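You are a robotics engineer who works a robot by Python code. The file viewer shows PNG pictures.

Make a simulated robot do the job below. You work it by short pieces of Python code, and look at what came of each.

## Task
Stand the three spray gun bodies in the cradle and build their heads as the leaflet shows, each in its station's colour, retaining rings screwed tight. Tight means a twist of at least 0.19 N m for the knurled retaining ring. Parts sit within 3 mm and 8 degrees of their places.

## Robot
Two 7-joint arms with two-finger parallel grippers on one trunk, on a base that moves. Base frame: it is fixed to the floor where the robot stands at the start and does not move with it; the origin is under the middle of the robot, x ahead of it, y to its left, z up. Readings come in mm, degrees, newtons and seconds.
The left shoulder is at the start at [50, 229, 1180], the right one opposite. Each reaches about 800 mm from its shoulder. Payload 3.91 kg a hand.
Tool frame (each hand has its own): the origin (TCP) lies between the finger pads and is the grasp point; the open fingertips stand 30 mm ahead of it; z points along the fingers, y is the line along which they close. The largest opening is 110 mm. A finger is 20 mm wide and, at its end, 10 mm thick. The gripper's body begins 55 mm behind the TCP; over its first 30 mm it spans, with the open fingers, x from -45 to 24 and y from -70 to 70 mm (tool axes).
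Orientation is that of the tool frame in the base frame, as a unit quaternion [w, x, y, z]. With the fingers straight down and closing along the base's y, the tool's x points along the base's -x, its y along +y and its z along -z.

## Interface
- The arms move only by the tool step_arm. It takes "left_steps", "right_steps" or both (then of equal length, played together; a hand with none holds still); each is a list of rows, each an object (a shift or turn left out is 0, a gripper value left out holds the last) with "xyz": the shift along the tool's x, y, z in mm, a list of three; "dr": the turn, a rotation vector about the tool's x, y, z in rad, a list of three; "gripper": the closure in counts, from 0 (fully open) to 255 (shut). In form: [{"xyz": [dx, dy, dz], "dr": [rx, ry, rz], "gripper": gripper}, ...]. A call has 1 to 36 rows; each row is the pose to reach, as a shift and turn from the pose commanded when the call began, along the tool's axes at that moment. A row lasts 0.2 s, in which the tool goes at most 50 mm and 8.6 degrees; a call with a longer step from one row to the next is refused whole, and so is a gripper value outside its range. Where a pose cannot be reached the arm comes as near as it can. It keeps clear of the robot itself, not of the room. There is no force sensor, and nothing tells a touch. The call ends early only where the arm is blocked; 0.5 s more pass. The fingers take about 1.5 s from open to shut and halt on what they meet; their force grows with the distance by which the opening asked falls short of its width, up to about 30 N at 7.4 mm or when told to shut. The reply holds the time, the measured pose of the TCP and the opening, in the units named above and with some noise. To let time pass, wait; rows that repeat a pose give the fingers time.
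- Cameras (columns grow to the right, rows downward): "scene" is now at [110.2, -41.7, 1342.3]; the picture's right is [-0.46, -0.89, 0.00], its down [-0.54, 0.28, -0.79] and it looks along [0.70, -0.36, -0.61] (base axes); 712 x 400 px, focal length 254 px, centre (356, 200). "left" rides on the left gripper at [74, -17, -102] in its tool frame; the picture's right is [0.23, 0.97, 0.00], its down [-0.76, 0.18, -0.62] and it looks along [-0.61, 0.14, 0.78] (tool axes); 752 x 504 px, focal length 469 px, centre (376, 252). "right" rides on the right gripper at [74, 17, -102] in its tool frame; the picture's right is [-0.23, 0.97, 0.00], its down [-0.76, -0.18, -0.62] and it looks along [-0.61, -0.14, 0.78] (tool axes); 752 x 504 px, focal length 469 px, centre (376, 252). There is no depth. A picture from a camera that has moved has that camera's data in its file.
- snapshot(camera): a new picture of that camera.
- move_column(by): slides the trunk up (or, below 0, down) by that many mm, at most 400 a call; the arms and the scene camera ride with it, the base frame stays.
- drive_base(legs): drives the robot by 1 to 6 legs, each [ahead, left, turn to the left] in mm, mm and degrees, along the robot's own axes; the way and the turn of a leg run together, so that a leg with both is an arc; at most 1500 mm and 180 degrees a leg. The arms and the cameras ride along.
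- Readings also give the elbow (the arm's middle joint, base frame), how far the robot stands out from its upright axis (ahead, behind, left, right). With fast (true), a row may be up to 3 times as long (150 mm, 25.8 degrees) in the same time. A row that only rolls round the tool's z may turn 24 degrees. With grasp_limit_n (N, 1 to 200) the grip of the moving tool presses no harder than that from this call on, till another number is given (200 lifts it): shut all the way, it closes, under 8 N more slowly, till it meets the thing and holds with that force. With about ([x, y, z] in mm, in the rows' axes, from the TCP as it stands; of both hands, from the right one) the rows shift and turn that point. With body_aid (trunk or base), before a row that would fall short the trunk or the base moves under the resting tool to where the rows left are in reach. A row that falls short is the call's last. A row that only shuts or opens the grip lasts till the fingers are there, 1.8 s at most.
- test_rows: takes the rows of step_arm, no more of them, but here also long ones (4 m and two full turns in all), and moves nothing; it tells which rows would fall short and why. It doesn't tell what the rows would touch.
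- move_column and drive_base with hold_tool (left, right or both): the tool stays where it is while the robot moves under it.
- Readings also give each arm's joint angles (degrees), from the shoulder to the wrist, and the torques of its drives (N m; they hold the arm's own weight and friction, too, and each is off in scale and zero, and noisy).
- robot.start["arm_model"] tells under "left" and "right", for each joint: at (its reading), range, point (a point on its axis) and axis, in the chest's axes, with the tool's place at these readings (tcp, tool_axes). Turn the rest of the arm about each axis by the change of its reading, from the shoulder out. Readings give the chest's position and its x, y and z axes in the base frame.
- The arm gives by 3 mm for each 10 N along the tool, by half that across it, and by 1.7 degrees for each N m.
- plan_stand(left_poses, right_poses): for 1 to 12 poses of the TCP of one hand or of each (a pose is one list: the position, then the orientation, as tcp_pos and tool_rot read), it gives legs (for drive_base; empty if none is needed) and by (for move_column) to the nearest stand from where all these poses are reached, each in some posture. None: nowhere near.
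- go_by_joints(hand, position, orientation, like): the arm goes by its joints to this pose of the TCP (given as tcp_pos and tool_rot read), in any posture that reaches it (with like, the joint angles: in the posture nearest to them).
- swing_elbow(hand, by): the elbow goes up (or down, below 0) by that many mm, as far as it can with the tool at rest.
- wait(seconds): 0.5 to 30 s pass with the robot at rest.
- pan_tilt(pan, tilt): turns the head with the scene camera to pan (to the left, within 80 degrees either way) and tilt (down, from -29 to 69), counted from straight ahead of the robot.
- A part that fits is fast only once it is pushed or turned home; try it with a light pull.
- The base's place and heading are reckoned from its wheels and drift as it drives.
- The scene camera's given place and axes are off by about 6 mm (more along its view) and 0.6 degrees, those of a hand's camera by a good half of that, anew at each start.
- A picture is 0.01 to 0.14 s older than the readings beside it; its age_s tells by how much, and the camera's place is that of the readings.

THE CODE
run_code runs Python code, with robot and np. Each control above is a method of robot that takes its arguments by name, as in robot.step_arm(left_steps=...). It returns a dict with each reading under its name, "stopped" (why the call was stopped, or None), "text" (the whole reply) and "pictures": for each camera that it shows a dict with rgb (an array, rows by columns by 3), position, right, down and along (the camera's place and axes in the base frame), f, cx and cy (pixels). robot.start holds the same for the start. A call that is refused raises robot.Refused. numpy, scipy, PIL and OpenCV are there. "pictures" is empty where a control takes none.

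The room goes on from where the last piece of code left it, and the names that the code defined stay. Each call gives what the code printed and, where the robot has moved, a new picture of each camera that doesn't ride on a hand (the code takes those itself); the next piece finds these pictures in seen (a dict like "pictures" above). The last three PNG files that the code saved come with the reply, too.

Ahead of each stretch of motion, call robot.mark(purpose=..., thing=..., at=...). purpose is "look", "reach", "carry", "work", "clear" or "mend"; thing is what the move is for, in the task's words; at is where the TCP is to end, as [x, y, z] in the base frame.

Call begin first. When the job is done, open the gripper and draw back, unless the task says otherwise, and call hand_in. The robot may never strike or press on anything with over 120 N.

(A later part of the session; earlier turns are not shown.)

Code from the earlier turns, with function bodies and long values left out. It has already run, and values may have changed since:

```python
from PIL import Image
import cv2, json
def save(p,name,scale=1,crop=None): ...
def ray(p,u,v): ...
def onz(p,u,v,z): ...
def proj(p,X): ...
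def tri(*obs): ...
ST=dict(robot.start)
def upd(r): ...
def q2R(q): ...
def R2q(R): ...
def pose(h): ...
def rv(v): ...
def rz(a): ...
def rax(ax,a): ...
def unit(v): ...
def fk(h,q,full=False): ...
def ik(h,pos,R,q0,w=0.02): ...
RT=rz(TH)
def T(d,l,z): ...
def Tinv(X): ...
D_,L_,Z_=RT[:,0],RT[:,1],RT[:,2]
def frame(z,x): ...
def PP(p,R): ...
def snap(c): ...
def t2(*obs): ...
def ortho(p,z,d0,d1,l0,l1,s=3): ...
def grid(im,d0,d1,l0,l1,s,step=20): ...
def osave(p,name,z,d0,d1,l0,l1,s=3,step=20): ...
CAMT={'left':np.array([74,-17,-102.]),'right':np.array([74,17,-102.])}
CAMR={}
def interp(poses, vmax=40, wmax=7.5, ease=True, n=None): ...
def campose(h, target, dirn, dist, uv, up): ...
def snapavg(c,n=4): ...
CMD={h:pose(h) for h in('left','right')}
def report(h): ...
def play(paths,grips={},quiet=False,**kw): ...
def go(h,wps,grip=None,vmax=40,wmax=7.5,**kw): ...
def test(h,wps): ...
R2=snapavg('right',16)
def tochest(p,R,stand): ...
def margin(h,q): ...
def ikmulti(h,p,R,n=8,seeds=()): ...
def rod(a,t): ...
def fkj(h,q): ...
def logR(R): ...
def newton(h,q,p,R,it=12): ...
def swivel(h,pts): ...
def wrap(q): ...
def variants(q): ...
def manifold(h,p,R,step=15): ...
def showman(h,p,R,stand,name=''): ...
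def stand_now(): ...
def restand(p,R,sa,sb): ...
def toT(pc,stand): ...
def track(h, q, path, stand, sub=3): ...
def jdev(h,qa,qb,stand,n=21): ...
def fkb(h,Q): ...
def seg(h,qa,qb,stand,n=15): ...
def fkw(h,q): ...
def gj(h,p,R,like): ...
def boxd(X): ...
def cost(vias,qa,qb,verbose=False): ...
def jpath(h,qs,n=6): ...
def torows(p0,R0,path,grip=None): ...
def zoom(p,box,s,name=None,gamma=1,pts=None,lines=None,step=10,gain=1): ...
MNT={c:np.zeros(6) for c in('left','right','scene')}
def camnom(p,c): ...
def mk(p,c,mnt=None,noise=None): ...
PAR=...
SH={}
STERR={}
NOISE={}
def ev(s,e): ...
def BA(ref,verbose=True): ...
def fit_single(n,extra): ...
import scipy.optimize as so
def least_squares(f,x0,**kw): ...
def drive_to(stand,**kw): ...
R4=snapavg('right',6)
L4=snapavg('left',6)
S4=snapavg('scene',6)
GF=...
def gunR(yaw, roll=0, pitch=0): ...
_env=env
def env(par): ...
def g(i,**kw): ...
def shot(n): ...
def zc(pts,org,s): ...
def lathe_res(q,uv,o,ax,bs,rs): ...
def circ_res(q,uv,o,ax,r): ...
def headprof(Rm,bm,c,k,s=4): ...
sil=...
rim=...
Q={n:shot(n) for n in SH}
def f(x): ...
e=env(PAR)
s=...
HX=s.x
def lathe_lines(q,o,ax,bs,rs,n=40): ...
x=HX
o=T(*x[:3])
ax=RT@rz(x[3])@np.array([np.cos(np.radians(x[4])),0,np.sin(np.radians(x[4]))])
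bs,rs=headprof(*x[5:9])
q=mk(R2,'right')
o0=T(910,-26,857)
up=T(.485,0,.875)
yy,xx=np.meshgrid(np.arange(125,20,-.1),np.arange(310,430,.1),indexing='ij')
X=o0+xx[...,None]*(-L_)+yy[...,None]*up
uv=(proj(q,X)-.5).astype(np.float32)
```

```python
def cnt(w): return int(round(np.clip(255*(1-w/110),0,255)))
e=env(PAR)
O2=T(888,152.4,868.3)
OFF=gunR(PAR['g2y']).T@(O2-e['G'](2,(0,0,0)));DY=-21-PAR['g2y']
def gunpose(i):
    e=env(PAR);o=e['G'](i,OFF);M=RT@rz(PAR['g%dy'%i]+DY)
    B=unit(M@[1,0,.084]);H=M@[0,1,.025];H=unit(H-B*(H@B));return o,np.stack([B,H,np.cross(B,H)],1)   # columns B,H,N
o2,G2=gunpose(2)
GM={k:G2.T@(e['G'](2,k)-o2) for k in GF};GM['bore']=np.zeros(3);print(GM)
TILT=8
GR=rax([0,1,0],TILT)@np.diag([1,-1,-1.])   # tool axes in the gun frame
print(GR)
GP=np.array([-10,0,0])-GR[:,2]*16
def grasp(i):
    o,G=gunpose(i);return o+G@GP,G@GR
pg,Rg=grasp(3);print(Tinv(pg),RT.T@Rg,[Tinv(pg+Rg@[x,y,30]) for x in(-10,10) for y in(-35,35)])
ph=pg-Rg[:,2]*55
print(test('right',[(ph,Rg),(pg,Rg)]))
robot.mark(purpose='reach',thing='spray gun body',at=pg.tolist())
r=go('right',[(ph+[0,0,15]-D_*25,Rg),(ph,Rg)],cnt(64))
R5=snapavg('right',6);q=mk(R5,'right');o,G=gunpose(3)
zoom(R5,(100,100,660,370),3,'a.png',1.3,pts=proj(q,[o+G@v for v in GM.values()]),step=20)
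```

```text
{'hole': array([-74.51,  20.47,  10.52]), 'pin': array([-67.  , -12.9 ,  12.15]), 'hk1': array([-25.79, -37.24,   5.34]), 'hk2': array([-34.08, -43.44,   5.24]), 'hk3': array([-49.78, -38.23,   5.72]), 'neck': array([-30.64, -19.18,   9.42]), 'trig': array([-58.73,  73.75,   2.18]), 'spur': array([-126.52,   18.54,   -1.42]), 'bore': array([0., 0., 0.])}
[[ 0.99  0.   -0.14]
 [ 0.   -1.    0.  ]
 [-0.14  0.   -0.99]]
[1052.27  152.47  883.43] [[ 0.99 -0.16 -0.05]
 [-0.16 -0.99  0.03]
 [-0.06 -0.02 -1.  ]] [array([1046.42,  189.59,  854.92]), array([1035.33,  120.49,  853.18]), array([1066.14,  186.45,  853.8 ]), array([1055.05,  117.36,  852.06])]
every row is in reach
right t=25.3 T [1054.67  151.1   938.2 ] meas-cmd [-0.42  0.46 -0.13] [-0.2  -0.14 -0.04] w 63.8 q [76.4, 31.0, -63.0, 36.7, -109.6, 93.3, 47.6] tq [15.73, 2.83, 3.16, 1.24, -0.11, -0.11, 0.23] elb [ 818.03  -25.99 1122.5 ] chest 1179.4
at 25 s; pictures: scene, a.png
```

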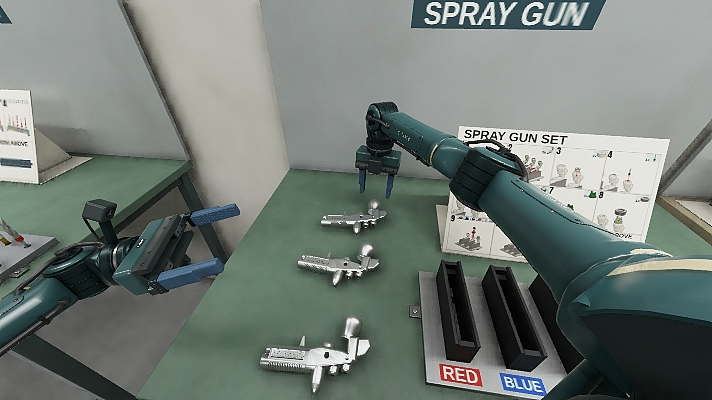

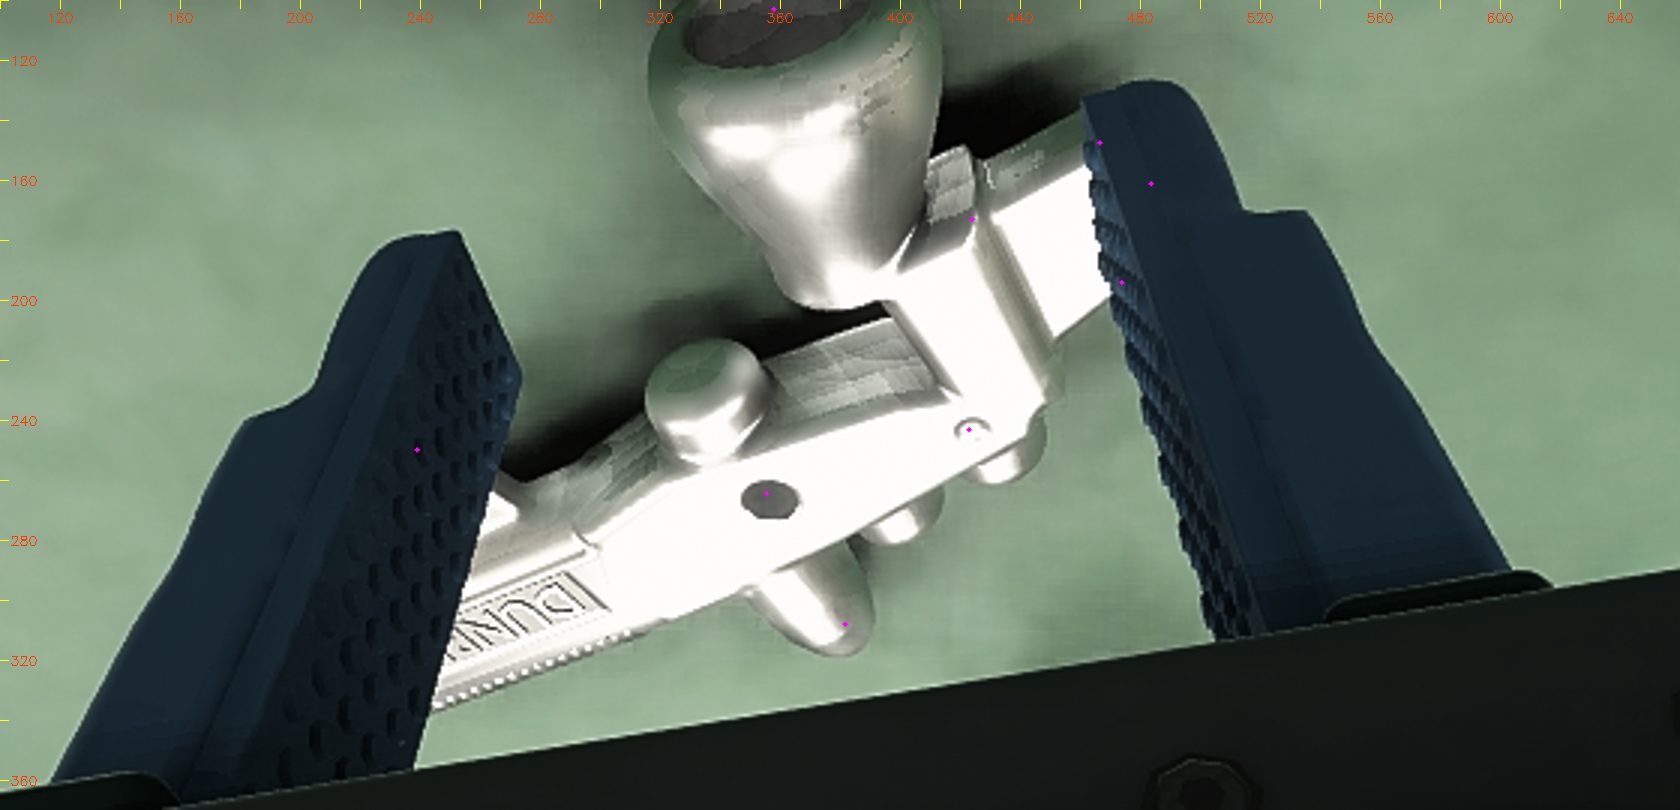

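```python
pg2=pg+[0,0,1.0]-G[:,0]*0.6
r=go('right',[(pg2,Rg)],vmax=25)
R6a=snapavg('right',4)
r=play({'right':[CMD['right']]},{'right':255})
R6=snapavg('right',6);q=mk(R6,'right')
zoom(R6a,(100,60,660,370),2.5,'a.png',1.3,pts=proj(mk(R6a,'right'),[o+G@v for v in GM.values()]),step=20)
zoom(R6,(100,60,660,370),2.5,'b.png',1.3,pts=proj(q,[o+G@v for v in GM.values()]),step=20)
```

```text
right t=26.5 T [1052.94  153.36  886.  ] meas-cmd [1.26 0.79 1.62] [-0.2  -0.14 -0.04] w 63.8 q [72.4, 28.6, -63.7, 32.3, -109.9, 87.3, 45.7] tq [16.28, 2.02, 2.8, 0.86, 0.01, -0.11, 0.15] elb [ 810.23  -17.47 1102.9 ] chest 1179.4
right t=27.2 T [1051.58  153.    884.1 ] meas-cmd [-0.1   0.43 -0.28] [-0.31 -0.26 -0.29] w 35.4 q [72.4, 28.5, -63.7, 32.1, -109.9, 87.3, 45.7] tq [16.18, 2.89, 2.98, 1.4, 0.14, -0.01, 0.21] elb [ 811.07  -13.16 1103.7 ] chest 1179.4
at 27 s; pictures: scene, a.png, b.png
```

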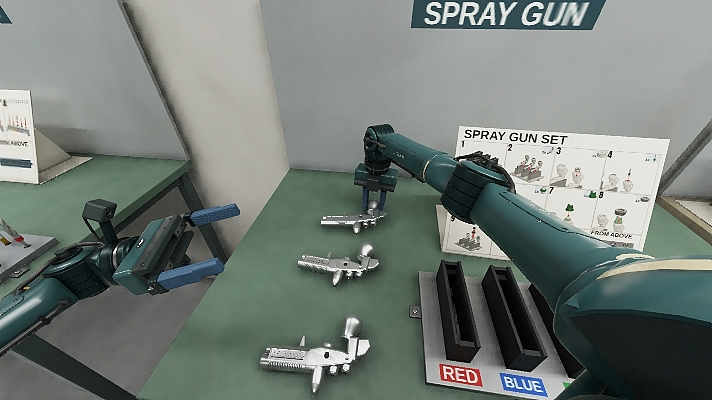

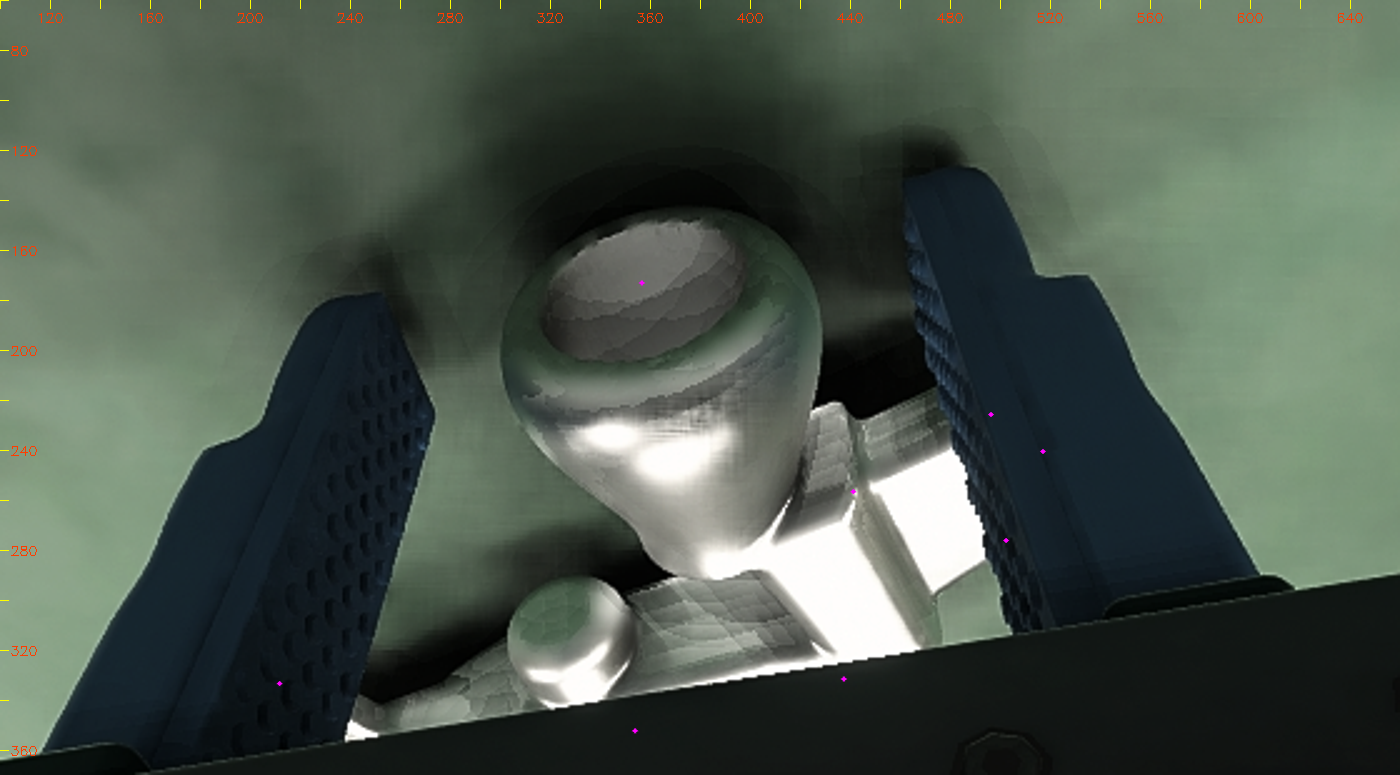

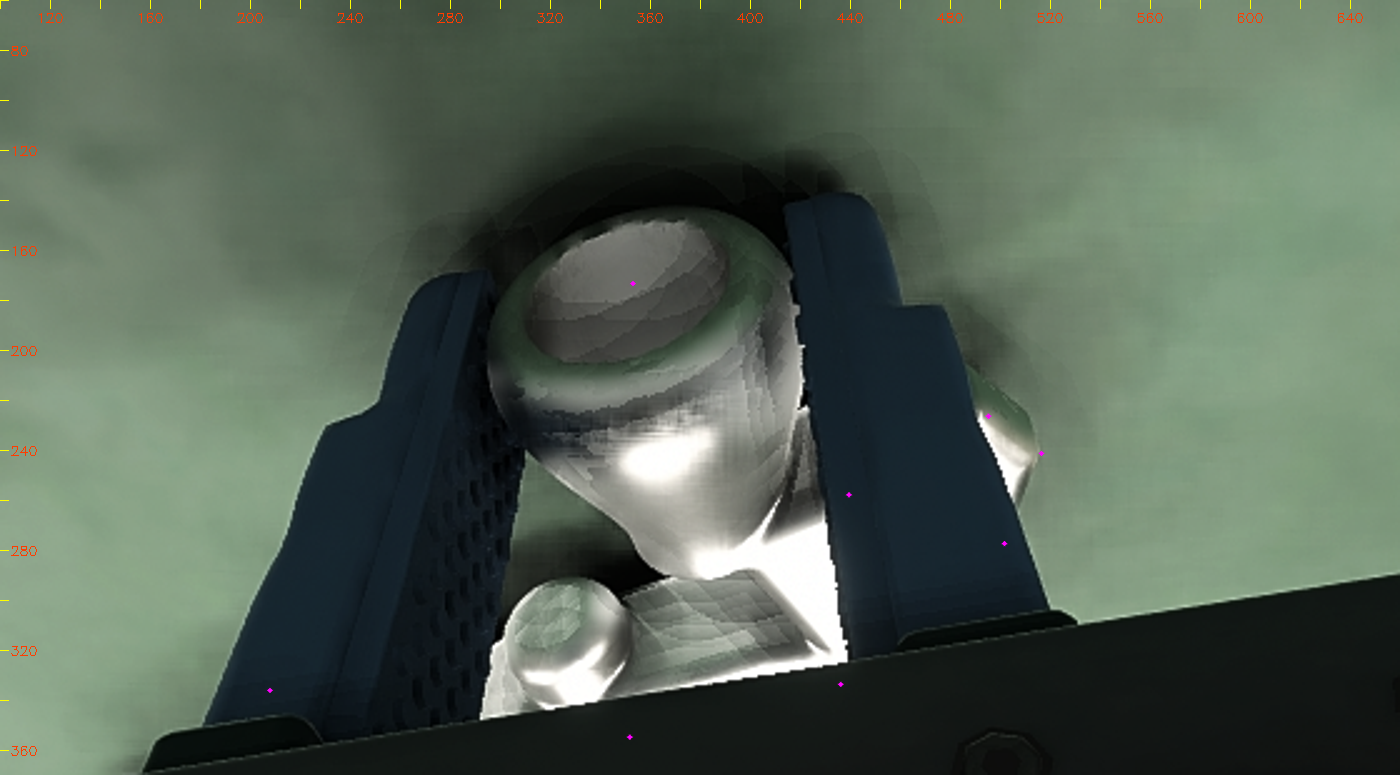

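```python
def rollup(p,R,o,G,angs=(0,15,30,45,60),lift=(4,8,10,14,22)):
    piv=o+G@[-126,0,-9];out=[]
    for a,h in zip(angs,lift):
        M=rax(G[:,1],-a);out.append((piv+M@(p-piv)+[0,0,h],M@R))
    return out
SAn=stand_now()
wps=rollup(*CMD['right'],o,G)
print([np.round(Tinv(w[0])) for w in wps],RT.T@wps[-1][1])
t=test('right',wps);print(t)
if 'every row' in t:
    robot.mark(purpose='carry',thing='spray gun body',at=T(795,-37,988).tolist())
    r=go('right',wps,vmax=30,wmax=6.5)
    R7=snapavg('right',6);L7=snapavg('left',6)
    zoom(R7,(100,60,660,370),2.5,'b.png',1.3,step=20);save(L7,'l.png',2)
    print(R7['tcp'][1].T@(R7['position']-R7['tcp'][0]),R6a['tcp'][1].T@(R6a['position']-R6a['tcp'][0]))
```

```text
[array([1052.,  153.,  888.]), array([1039.,  154.,  921.]), array([1019.,  157.,  947.]), array([993., 160., 969.]), array([964., 165., 988.])] [[ 0.54 -0.16  0.83]
 [-0.11 -0.99 -0.12]
 [ 0.84 -0.02 -0.55]]
every row is in reach
right t=29.9 T [964.31 164.72 988.9 ] meas-cmd [0.23 0.15 0.64] [-0.09  0.21 -0.13] w 35.8 q [72.9, 46.7, -84.6, 106.3, -158.7, 99.2, 102.0] tq [14.16, 2.17, 6.71, 0.09, -1.58, 0.38, 0.29] elb [ 814.79 -108.44 1115.7 ] chest 1181.1
[  73.77   17.78 -100.74] [  72.79   18.85 -100.92]
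at 30 s; pictures: scene, b.png, l.png
```

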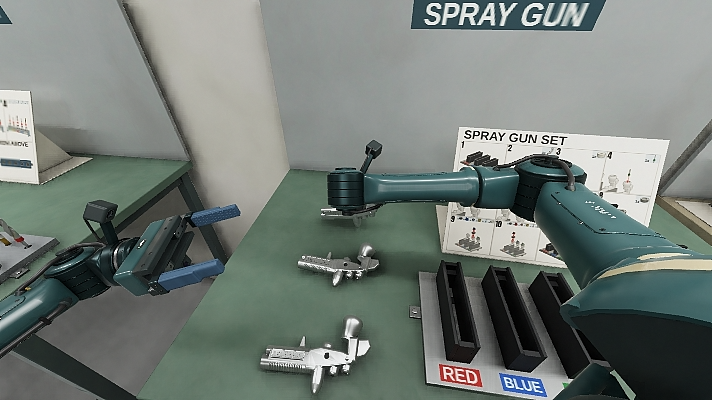

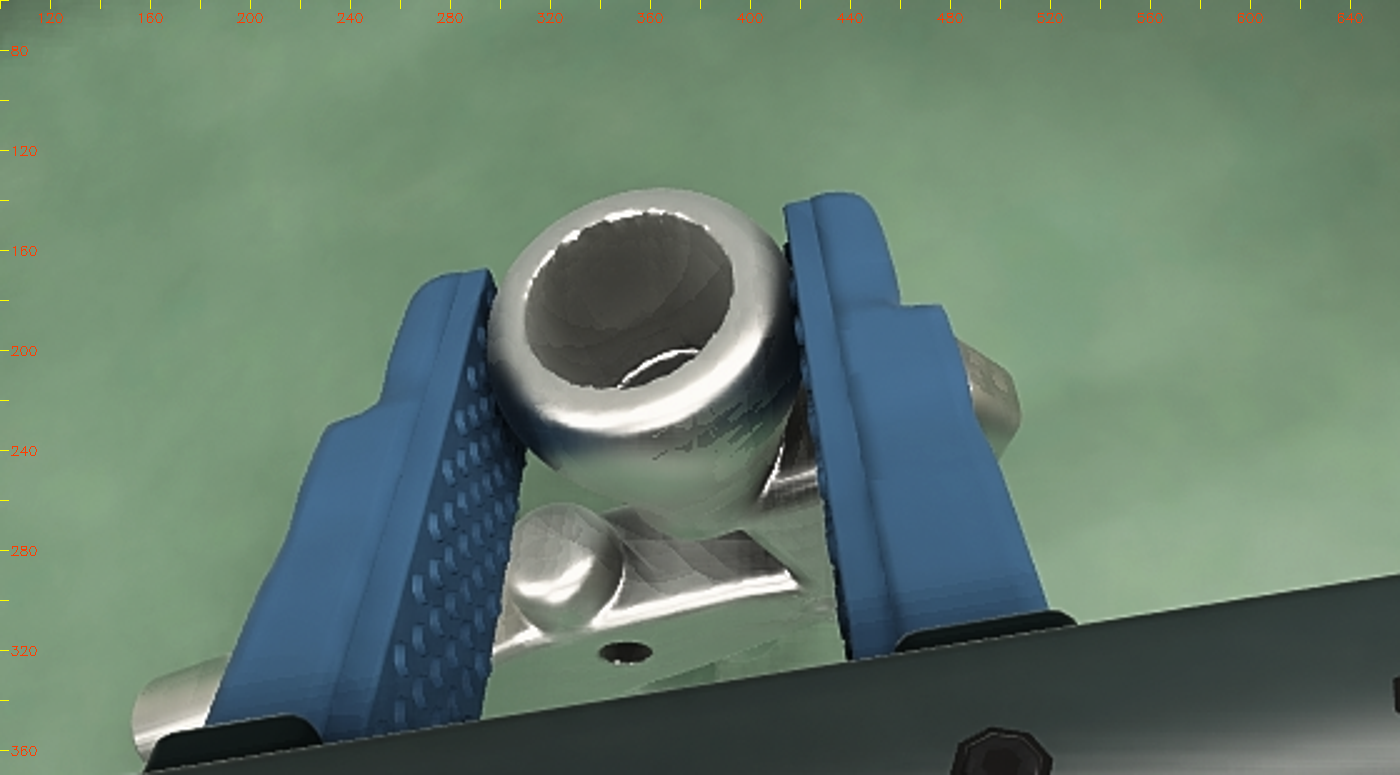

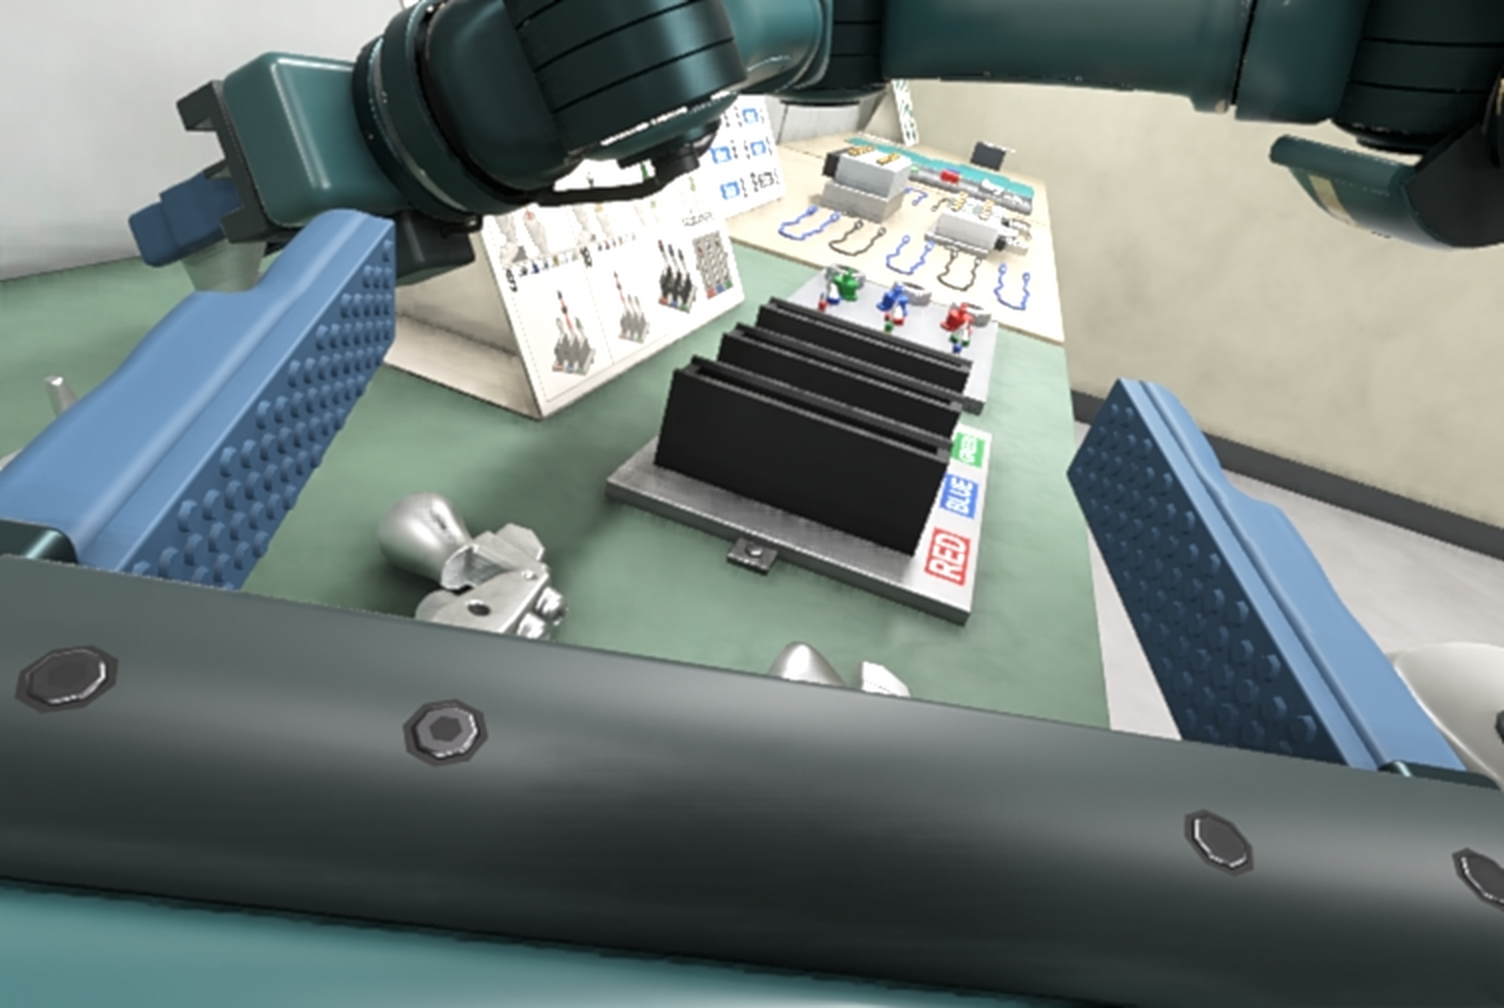

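```python
def toolcam(h='right'):
    Rc=CAMR[h];o=CAMT[h]+Rc@MNT[h][:3];Rc=Rc@rv(np.radians(MNT[h][3:]))
    return dict(position=o,right=Rc[:,0],down=Rc[:,1],along=Rc[:,2],f=468.9,cx=376.,cy=252.)
TC=toolcam()
rim6=zc([(543,312),(555,272),(590,243),(640,224),(690,221),(730,237),(746,268),(735,305),(695,340),(640,359),(590,360),(555,342)],(100,60),2.5)
rim7=zc([(525,315),(535,272),(570,235),(620,213),(670,213),(715,238),(734,285),(722,335),(680,373),(620,389),(570,378),(537,350)],(100,60),2.5)
pt,Rt=R6['tcp'];o_t=Rt.T@(o-pt);G_t=Rt.T@G;print(o_t,G_t)
def f(x): return np.r_[circ_res(TC,rim6,o_t+[x[0],x[1],0],G_t@rv([0,x[3],x[4]])[:,0],x[2])]
s=so.least_squares(f,[0,0,12,0,0]);print(s.x[:3],np.degrees(s.x[3:]),s.fun.std());RB=s.x[2]
def inhand(rim,feats,x0=None):
    # ring centre stays near its place between the pads
    c0=o_t+G_t@[-8,0,0];c0[1]=0
    def pose_(x): Gt=rv(x[3:6])@G_t;return c0+x[:3]+Gt@[8,0,0],Gt
    def f(x):
        ot,Gt=pose_(x)
        r=[circ_res(TC,rim,ot,Gt[:,0],RB)/.2,x[:3]/[1.5,.4,1.5]]
        for k,uv in feats.items(): r.append((proj(TC,ot+Gt@GM[k])-uv)/1.0)
        return np.concatenate(r)
    s=so.least_squares(f,np.zeros(6));print('shift',s.x[:3],'turn',np.degrees(s.x[3:]),'res',s.fun);return pose_(s.x)
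ot,Gt=inhand(rim7,dict(hole=zc((625,652),(100,60),2.5)))
GM['hend']=np.array([-126,116,0.]);GM['hend2']=np.array([-99,125,0.]);GM['knob']=np.array([-87,-18,0.])
pt,Rt=pose('right')
for k in('bore','spur','hend','hend2'): print(k,Tinv(pt+Rt@(ot+Gt@GM[k])))
print(RT.T@Rt@Gt)
zoom(R7,(100,60,660,370),2.5,'b.png',1.,step=20,pts=proj(TC,[ot+Gt@v for v in GM.values()]),lines=lathe_lines(TC,ot,Gt[:,0],[0,-8],[RB,18]))
S7=snapavg('scene');zoom(S7,(290,170,410,270),8,'a.png',pts=proj(mk(S7,'scene'),[pt+Rt@(ot+Gt@v) for v in GM.values()]))
```

```text
[10.62  0.3  15.28] [[ 0.99 -0.01 -0.13]
 [-0.   -1.    0.  ]
 [-0.13 -0.   -0.99]]
[-0.64  0.95 11.83] [-2.98 -0.4 ] 0.07980782196791594
shift [ 0.54 -0.41 -0.08] turn [13.49 17.8  -1.16] res [ 0.39  0.5  -0.38 -0.14  0.09 -0.15 -0.8   0.56  0.23 -0.14 -0.53 -0.15  0.36 -1.03 -0.06 -0.05  0.05]
bore [980.59 162.1  990.57]
spur [964.58 191.62 867.18]
hend [956.77 288.26 877.22]
hend2 [959.62 294.85 904.76]
[[ 0.13 -0.07 -0.99]
 [-0.09  0.99 -0.08]
 [ 0.99  0.1   0.12]]
at 30 s; pictures: b.png, a.png
```

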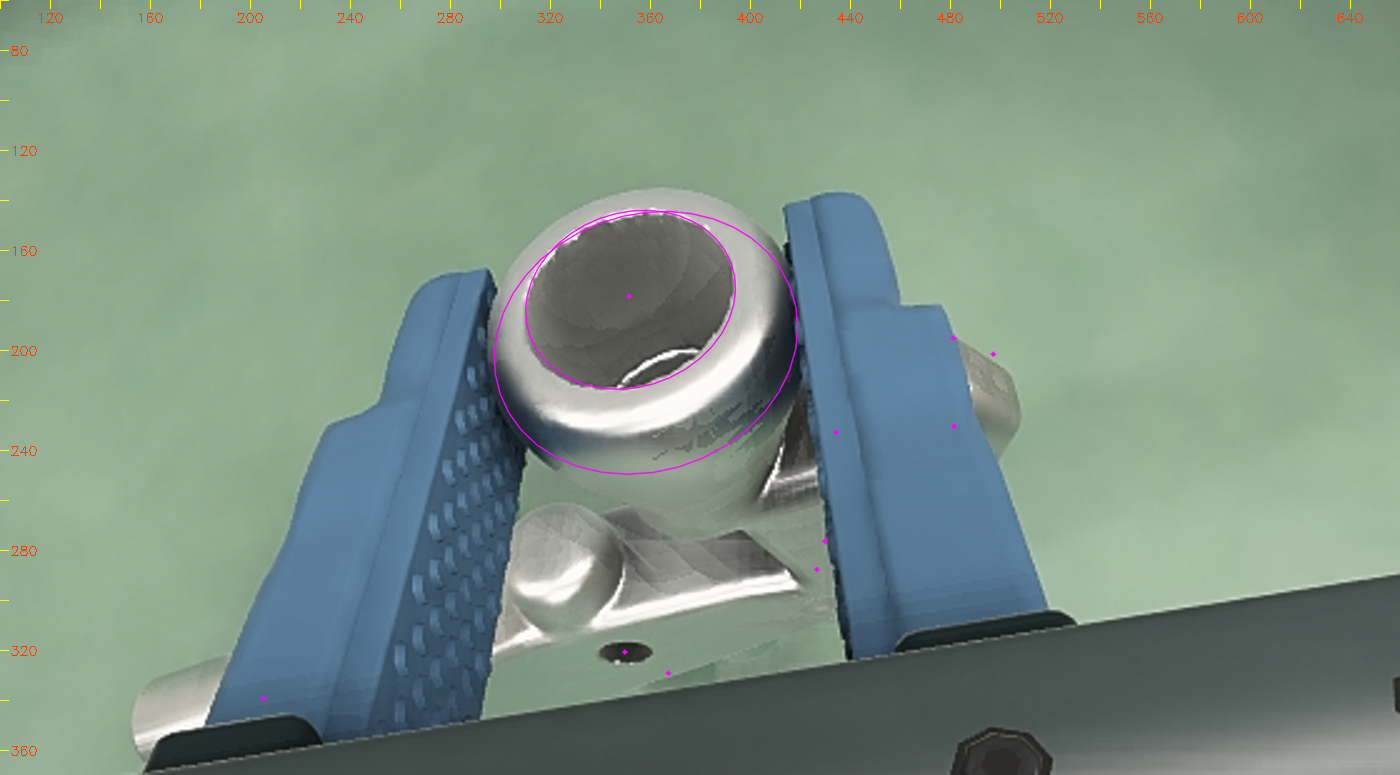

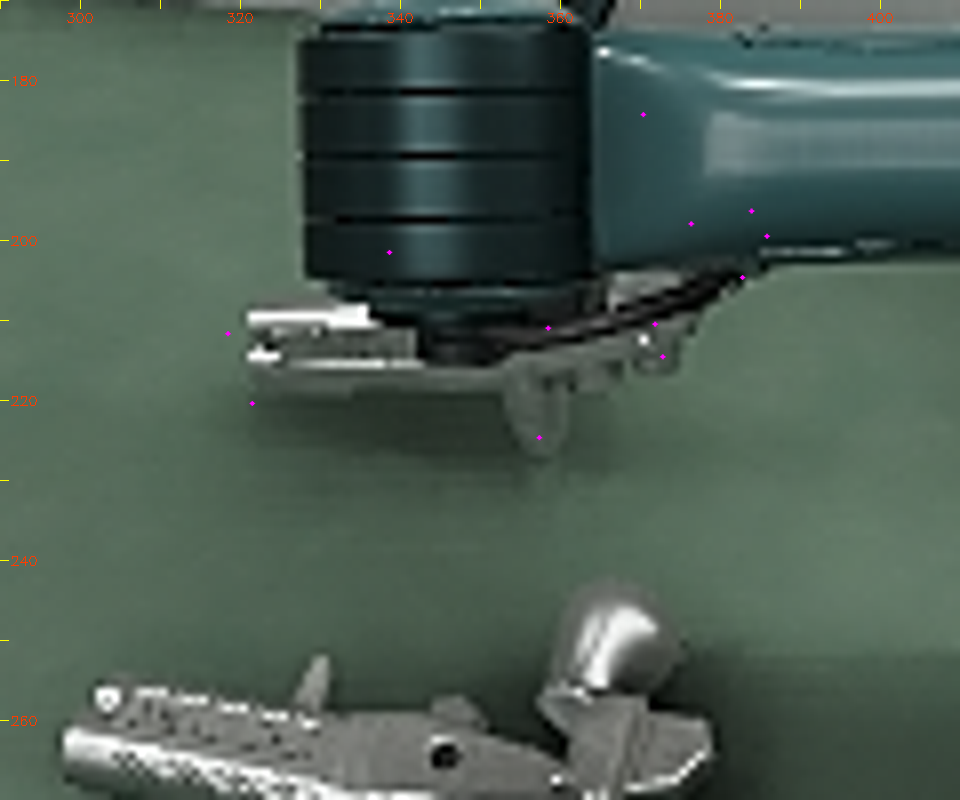

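```python
GM['ftube']=np.array([-102.5,122,0.])
ot,Gt=inhand(rim7,dict(hole=zc((625,652),(100,60),2.5),ftube=(160,343)))
pt,Rt=pose('right')
for k in('bore','spur','hend','hend2'): print(k,Tinv(pt+Rt@(ot+Gt@GM[k])))
print(RT.T@Rt@Gt)
def slotpose(k,dz=0,da=0,db=0):
    e=env(PAR);M=RT@rz(PAR['yaw']);o=e['C'](-31+da,k*PAR['P']+db,6.3+126.5+dz)
    return o,np.stack([M[:,2],-M[:,0],-M[:,1]],1)
def handfor(o,G,ot,Gt): R=G@Gt.T;return o-R@ot,R
pH,RH=handfor(*slotpose(1,72),ot,Gt);print(Tinv(pH),RT.T@RH)
o_now=CMD['right'][0]+CMD['right'][1]@ot
def upright(yaw): M=RT@rz(yaw);return np.stack([M[:,2],M[:,1],-M[:,0]],1)
wps=[handfor(T(945,150,1030),upright(8),ot,Gt),handfor(T(870,90,1072),upright(45),ot,Gt),handfor(T(810,10,1078),upright(80),ot,Gt),(pH,RH)]
path=interp([CMD['right']]+wps,35,6)
Qs=track('right',ST['right_joint angles'],path,SAn)
for q,(p,R) in list(zip(Qs,path))[::2]:
    pts=fkj('right',q)[2];print(np.round(q),np.round(toT(pts[3],SAn)),np.round(toT(pts[5],SAn)),np.round(Tinv(p+R@(ot+Gt@GM['spur']))),np.round(Tinv(p+R@(ot+Gt@GM['hend']))))
print(test('right',wps))
```

```text
shift [ 1.51  0.19 -2.46] turn [-1.8  14.86  1.57] res [-0.2   1.05  0.84  0.81  0.08 -1.29 -1.54  1.08  1.31  0.47 -0.95 -1.18  1.01  0.47 -1.64 -3.25 -1.61  1.34  0.9 ]
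bore [979.46 161.87 992.62]
spur [961.71 188.08 868.73]
hend [979.4  283.86 872.41]
hend2 [986.   290.91 899.19]
[[ 0.18  0.19 -0.96]
 [-0.07  0.98  0.19]
 [ 0.98  0.03  0.19]]
[ 794.36  -35.02 1060.45] [[-0.03  1.   -0.03]
 [ 0.38  0.04  0.92]
 [ 0.92  0.01 -0.38]]
[  77.   50.  -90.  110. -158.   97.  103.] [ 814. -120. 1130.] [ 799.  178. 1094.] [960. 186. 874.] [972. 282. 878.]
[  84.   56. -100.  120. -164.   92.  103.] [ 810. -151. 1156.] [ 771.  142. 1096.] [950. 175. 893.] [945. 273. 896.]
[  90.   64. -107.  129. -169.   83.  100.] [ 796. -191. 1173.] [ 752.   98. 1103.] [933. 164. 911.] [910. 258. 911.]
[  94.   77. -108.  137. -170.   69.   92.] [ 761. -250. 1179.] [ 741.   44. 1120.] [905. 146. 927.] [863. 233. 928.]
[  96.   91. -108.  142. -166.   50.   79.] [ 705. -307. 1174.] [ 737.  -11. 1133.] [877. 122. 940.] [818. 199. 941.]
[  96.  105. -106.  143. -150.   30.   56.] [ 643. -345. 1167.] [ 741.  -62. 1139.] [851.  97. 946.] [777. 160. 947.]
[  65.  114.  -80.  140. -106.    6.   11.] [ 605. -355. 1229.] [ 753. -108. 1142.] [827.  69. 949.] [742. 116. 950.]
[  17.  131.  -56.  134. -124.  -33.   31.] [ 619. -286. 1367.] [ 769. -151. 1144.] [806.  38. 951.] [713.  67. 952.]
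[  13.  134.  -60.  128. -141.  -50.   38.] [ 622. -276. 1377.] [ 788. -190. 1142.] [786.   3. 949.] [689.  12. 950.]
[  10.  133.  -61.  123. -146.  -58.   36.] [ 633. -271. 1376.] [ 800. -210. 1133.] [775. -19. 940.] [678. -21. 941.]
right hand would fall short: row 4, 5, 6, 7, 8, 9, 10, 11, 12, 13 (row 4: joint 3, 5 at its end (1 is at the shoulder); short by 7.0 mm and 3.0 degrees; another posture of the arm reaches the last pose; with body_aid the robot looks for a place from which the rows are in reach)
at 30 s; pictures: scene
```

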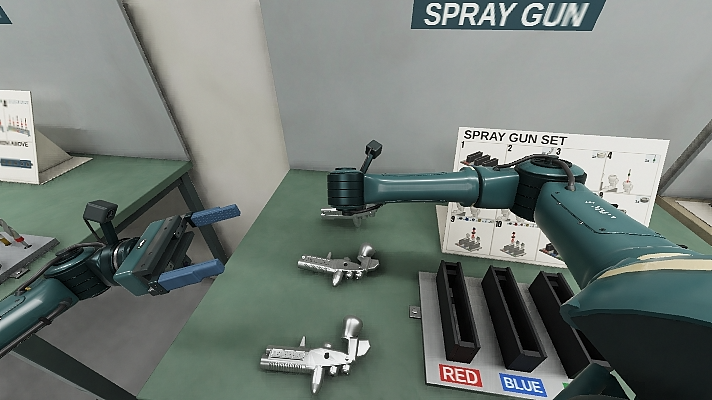

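```python
def bywrist(w,yaw,ot,Gt):
    R=upright(yaw)@Gt.T;return T(*w)+R[:,2]*190,R
def show(wps,h='right',every=2,vmax=35,wmax=6):
    path=interp([CMD[h]]+wps,vmax,wmax);sn=stand_now()
    Qs=track(h,ST[h+'_joint angles'],path,sn)
    for q,(p,R) in list(zip(Qs,path))[::-every][::-1]:
        pts=fkj(h,q)[2];print(np.round(q),'e',np.round(toT(pts[3],sn)),'w',np.round(toT(pts[5],sn)),'tcp',np.round(Tinv(p)))
    print(test(h,wps))
wps=[bywrist((835,130,1105),5,ot,Gt),bywrist((868,30,1125),35,ot,Gt),bywrist((865,-80,1140),68,ot,Gt),bywrist((835,-160,1145),84,ot,Gt),(pH,RH)]
show(wps)
```

```text
[  77.   50.  -89.  107. -158.   95.  102.] e [ 814. -121. 1133.] w [ 813.  178. 1096.] tcp [974. 162. 997.]
[  84.   56.  -97.  109. -163.   82.   98.] e [ 810. -151. 1160.] w [ 833.  144. 1106.] tcp [1005.  153. 1025.]
[  89.   63. -102.  112. -165.   69.   94.] e [ 798. -186. 1174.] w [ 840.  105. 1111.] tcp [1010.  146. 1039.]
[  91.   70. -103.  114. -165.   54.   87.] e [ 781. -220. 1178.] w [ 851.   66. 1119.] tcp [1010.  140. 1046.]
[  91.   76. -102.  113. -160.   37.   76.] e [ 763. -247. 1178.] w [ 868.   30. 1125.] tcp [1009.  135. 1052.]
[  94.   82. -104.  113. -145.   23.   56.] e [ 743. -272. 1180.] w [ 877.   -7. 1131.] tcp [ 994.  123. 1058.]
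[ 101.   89. -110.  115. -103.   15.   10.] e [ 715. -299. 1179.] w [ 871.  -46. 1136.] tcp [ 961.  105. 1063.]
[ 103.   97. -110.  117.  -57.   22.  -42.] e [ 683. -323. 1171.] w [ 864.  -85. 1141.] tcp [ 922.   81. 1068.]
[ 107.  108. -110.  120.  -43.   38.  -61.] e [ 631. -349. 1152.] w [ 844. -137. 1144.] tcp [ 871.   36. 1071.]
[ 108.  119. -109.  122.  -39.   54.  -70.] e [ 575. -363. 1133.] w [ 817. -186. 1141.] tcp [ 821.  -10. 1068.]
[ 107.  125. -108.  123.  -38.   60.  -75.] e [ 543. -367. 1126.] w [ 800. -210. 1133.] tcp [ 794.  -35. 1060.]
right hand would fall short: row 5 (row 5: joint 5 at its end (1 is at the shoulder); short by 2.0 mm and 3.0 degrees; another posture of the arm reaches the last pose; with body_aid the robot looks for a place from which the rows are in reach)
at 30 s; pictures: scene
```

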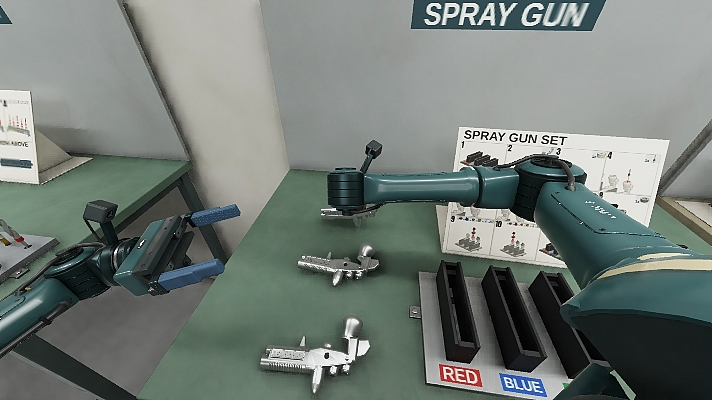

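```python
def bywrist(w,yaw,ot,Gt,tilt=0):
    G=upright(yaw);R=rax(G[:,1],tilt)@G@Gt.T;return T(*w)+R[:,2]*190,R
wps=[bywrist((835,135,1130),8,ot,Gt,11),bywrist((866,35,1160),38,ot,Gt,11),bywrist((865,-75,1170),68,ot,Gt,9),bywrist((835,-160,1158),84,ot,Gt,4),(pH,RH)]
show(wps)
if 'every row' in test('right',wps):
    r=go('right',wps,vmax=35,wmax=6)
    r=upd(robot.wait(seconds=.5));report('right')
    R8=snapavg('right',6);L8=snapavg('left',6);S8=snapavg('scene',6)
    zoom(R8,(100,0,660,370),2.5,'b.png',.8,step=20);zoom(L8,(290,40,520,320),5,'a.png',.8);zoom(S8,(400,170,600,390),5,'c.png',.8)
```

```text
[  80.   53.  -91.  108. -155.   88.   97.] e [ 813. -134. 1146.] w [ 822.  164. 1112.] tcp [ 981.  165. 1008.]
[  85.   59.  -93.  111. -152.   76.   87.] e [ 805. -167. 1165.] w [ 836.  130. 1132.] tcp [ 991.  161. 1027.]
[  88.   66.  -94.  113. -148.   63.   77.] e [ 790. -203. 1174.] w [ 846.   91. 1146.] tcp [ 992.  152. 1041.]
[  90.   73.  -94.  114. -140.   49.   62.] e [ 772. -235. 1179.] w [ 859.   52. 1156.] tcp [ 989.  142. 1051.]
[  92.   79.  -95.  114. -126.   37.   42.] e [ 752. -262. 1182.] w [ 872.   13. 1163.] tcp [ 982.  128. 1059.]
[  94.   87.  -96.  115. -102.   30.   13.] e [ 724. -291. 1181.] w [ 871.  -29. 1168.] tcp [ 957.  106. 1066.]
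[ 94.  95. -96. 117. -73.  32. -22.] e [ 690. -318. 1178.] w [ 865.  -73. 1170.] tcp [ 923.   78. 1070.]
[ 97. 106. -99. 120. -49.  40. -53.] e [ 638. -347. 1170.] w [ 847. -131. 1163.] tcp [ 875.   34. 1073.]
[ 100.  118. -103.  122.  -37.   52.  -71.] e [ 578. -365. 1154.] w [ 819. -185. 1149.] tcp [ 823.  -12. 1069.]
[ 101.  124. -105.  123.  -34.   58.  -78.] e [ 545. -369. 1145.] w [ 800. -210. 1133.] tcp [ 794.  -35. 1060.]
every row is in reach
right t=34.4 T [ 792.25  -34.97 1061.6 ] meas-cmd [-2.11  0.05  1.15] [ 0.38 -0.12  0.01] w 35.8 q [94.4, 123.2, -102.0, 123.8, -29.9, 55.4, -82.0] tq [1.49, -0.26, 5.94, -0.22, 1.41, -0.23, 0.25] elb [ 546.98 -376.22 1167.6 ] chest 1179.5
right t=34.9 T [ 792.5  -35.1 1061.5] meas-cmd [-1.86 -0.07  1.05] [ 0.38 -0.12  0.01] w 35.8 q [94.4, 123.1, -102.0, 123.8, -30.0, 55.4, -82.0] tq [0.96, -0.58, 6.19, 0.17, 1.32, -0.28, 0.3] elb [ 549.1  -378.66 1166.6 ] chest 1179.5
at 35 s; pictures: scene, b.png, a.png, c.png
```

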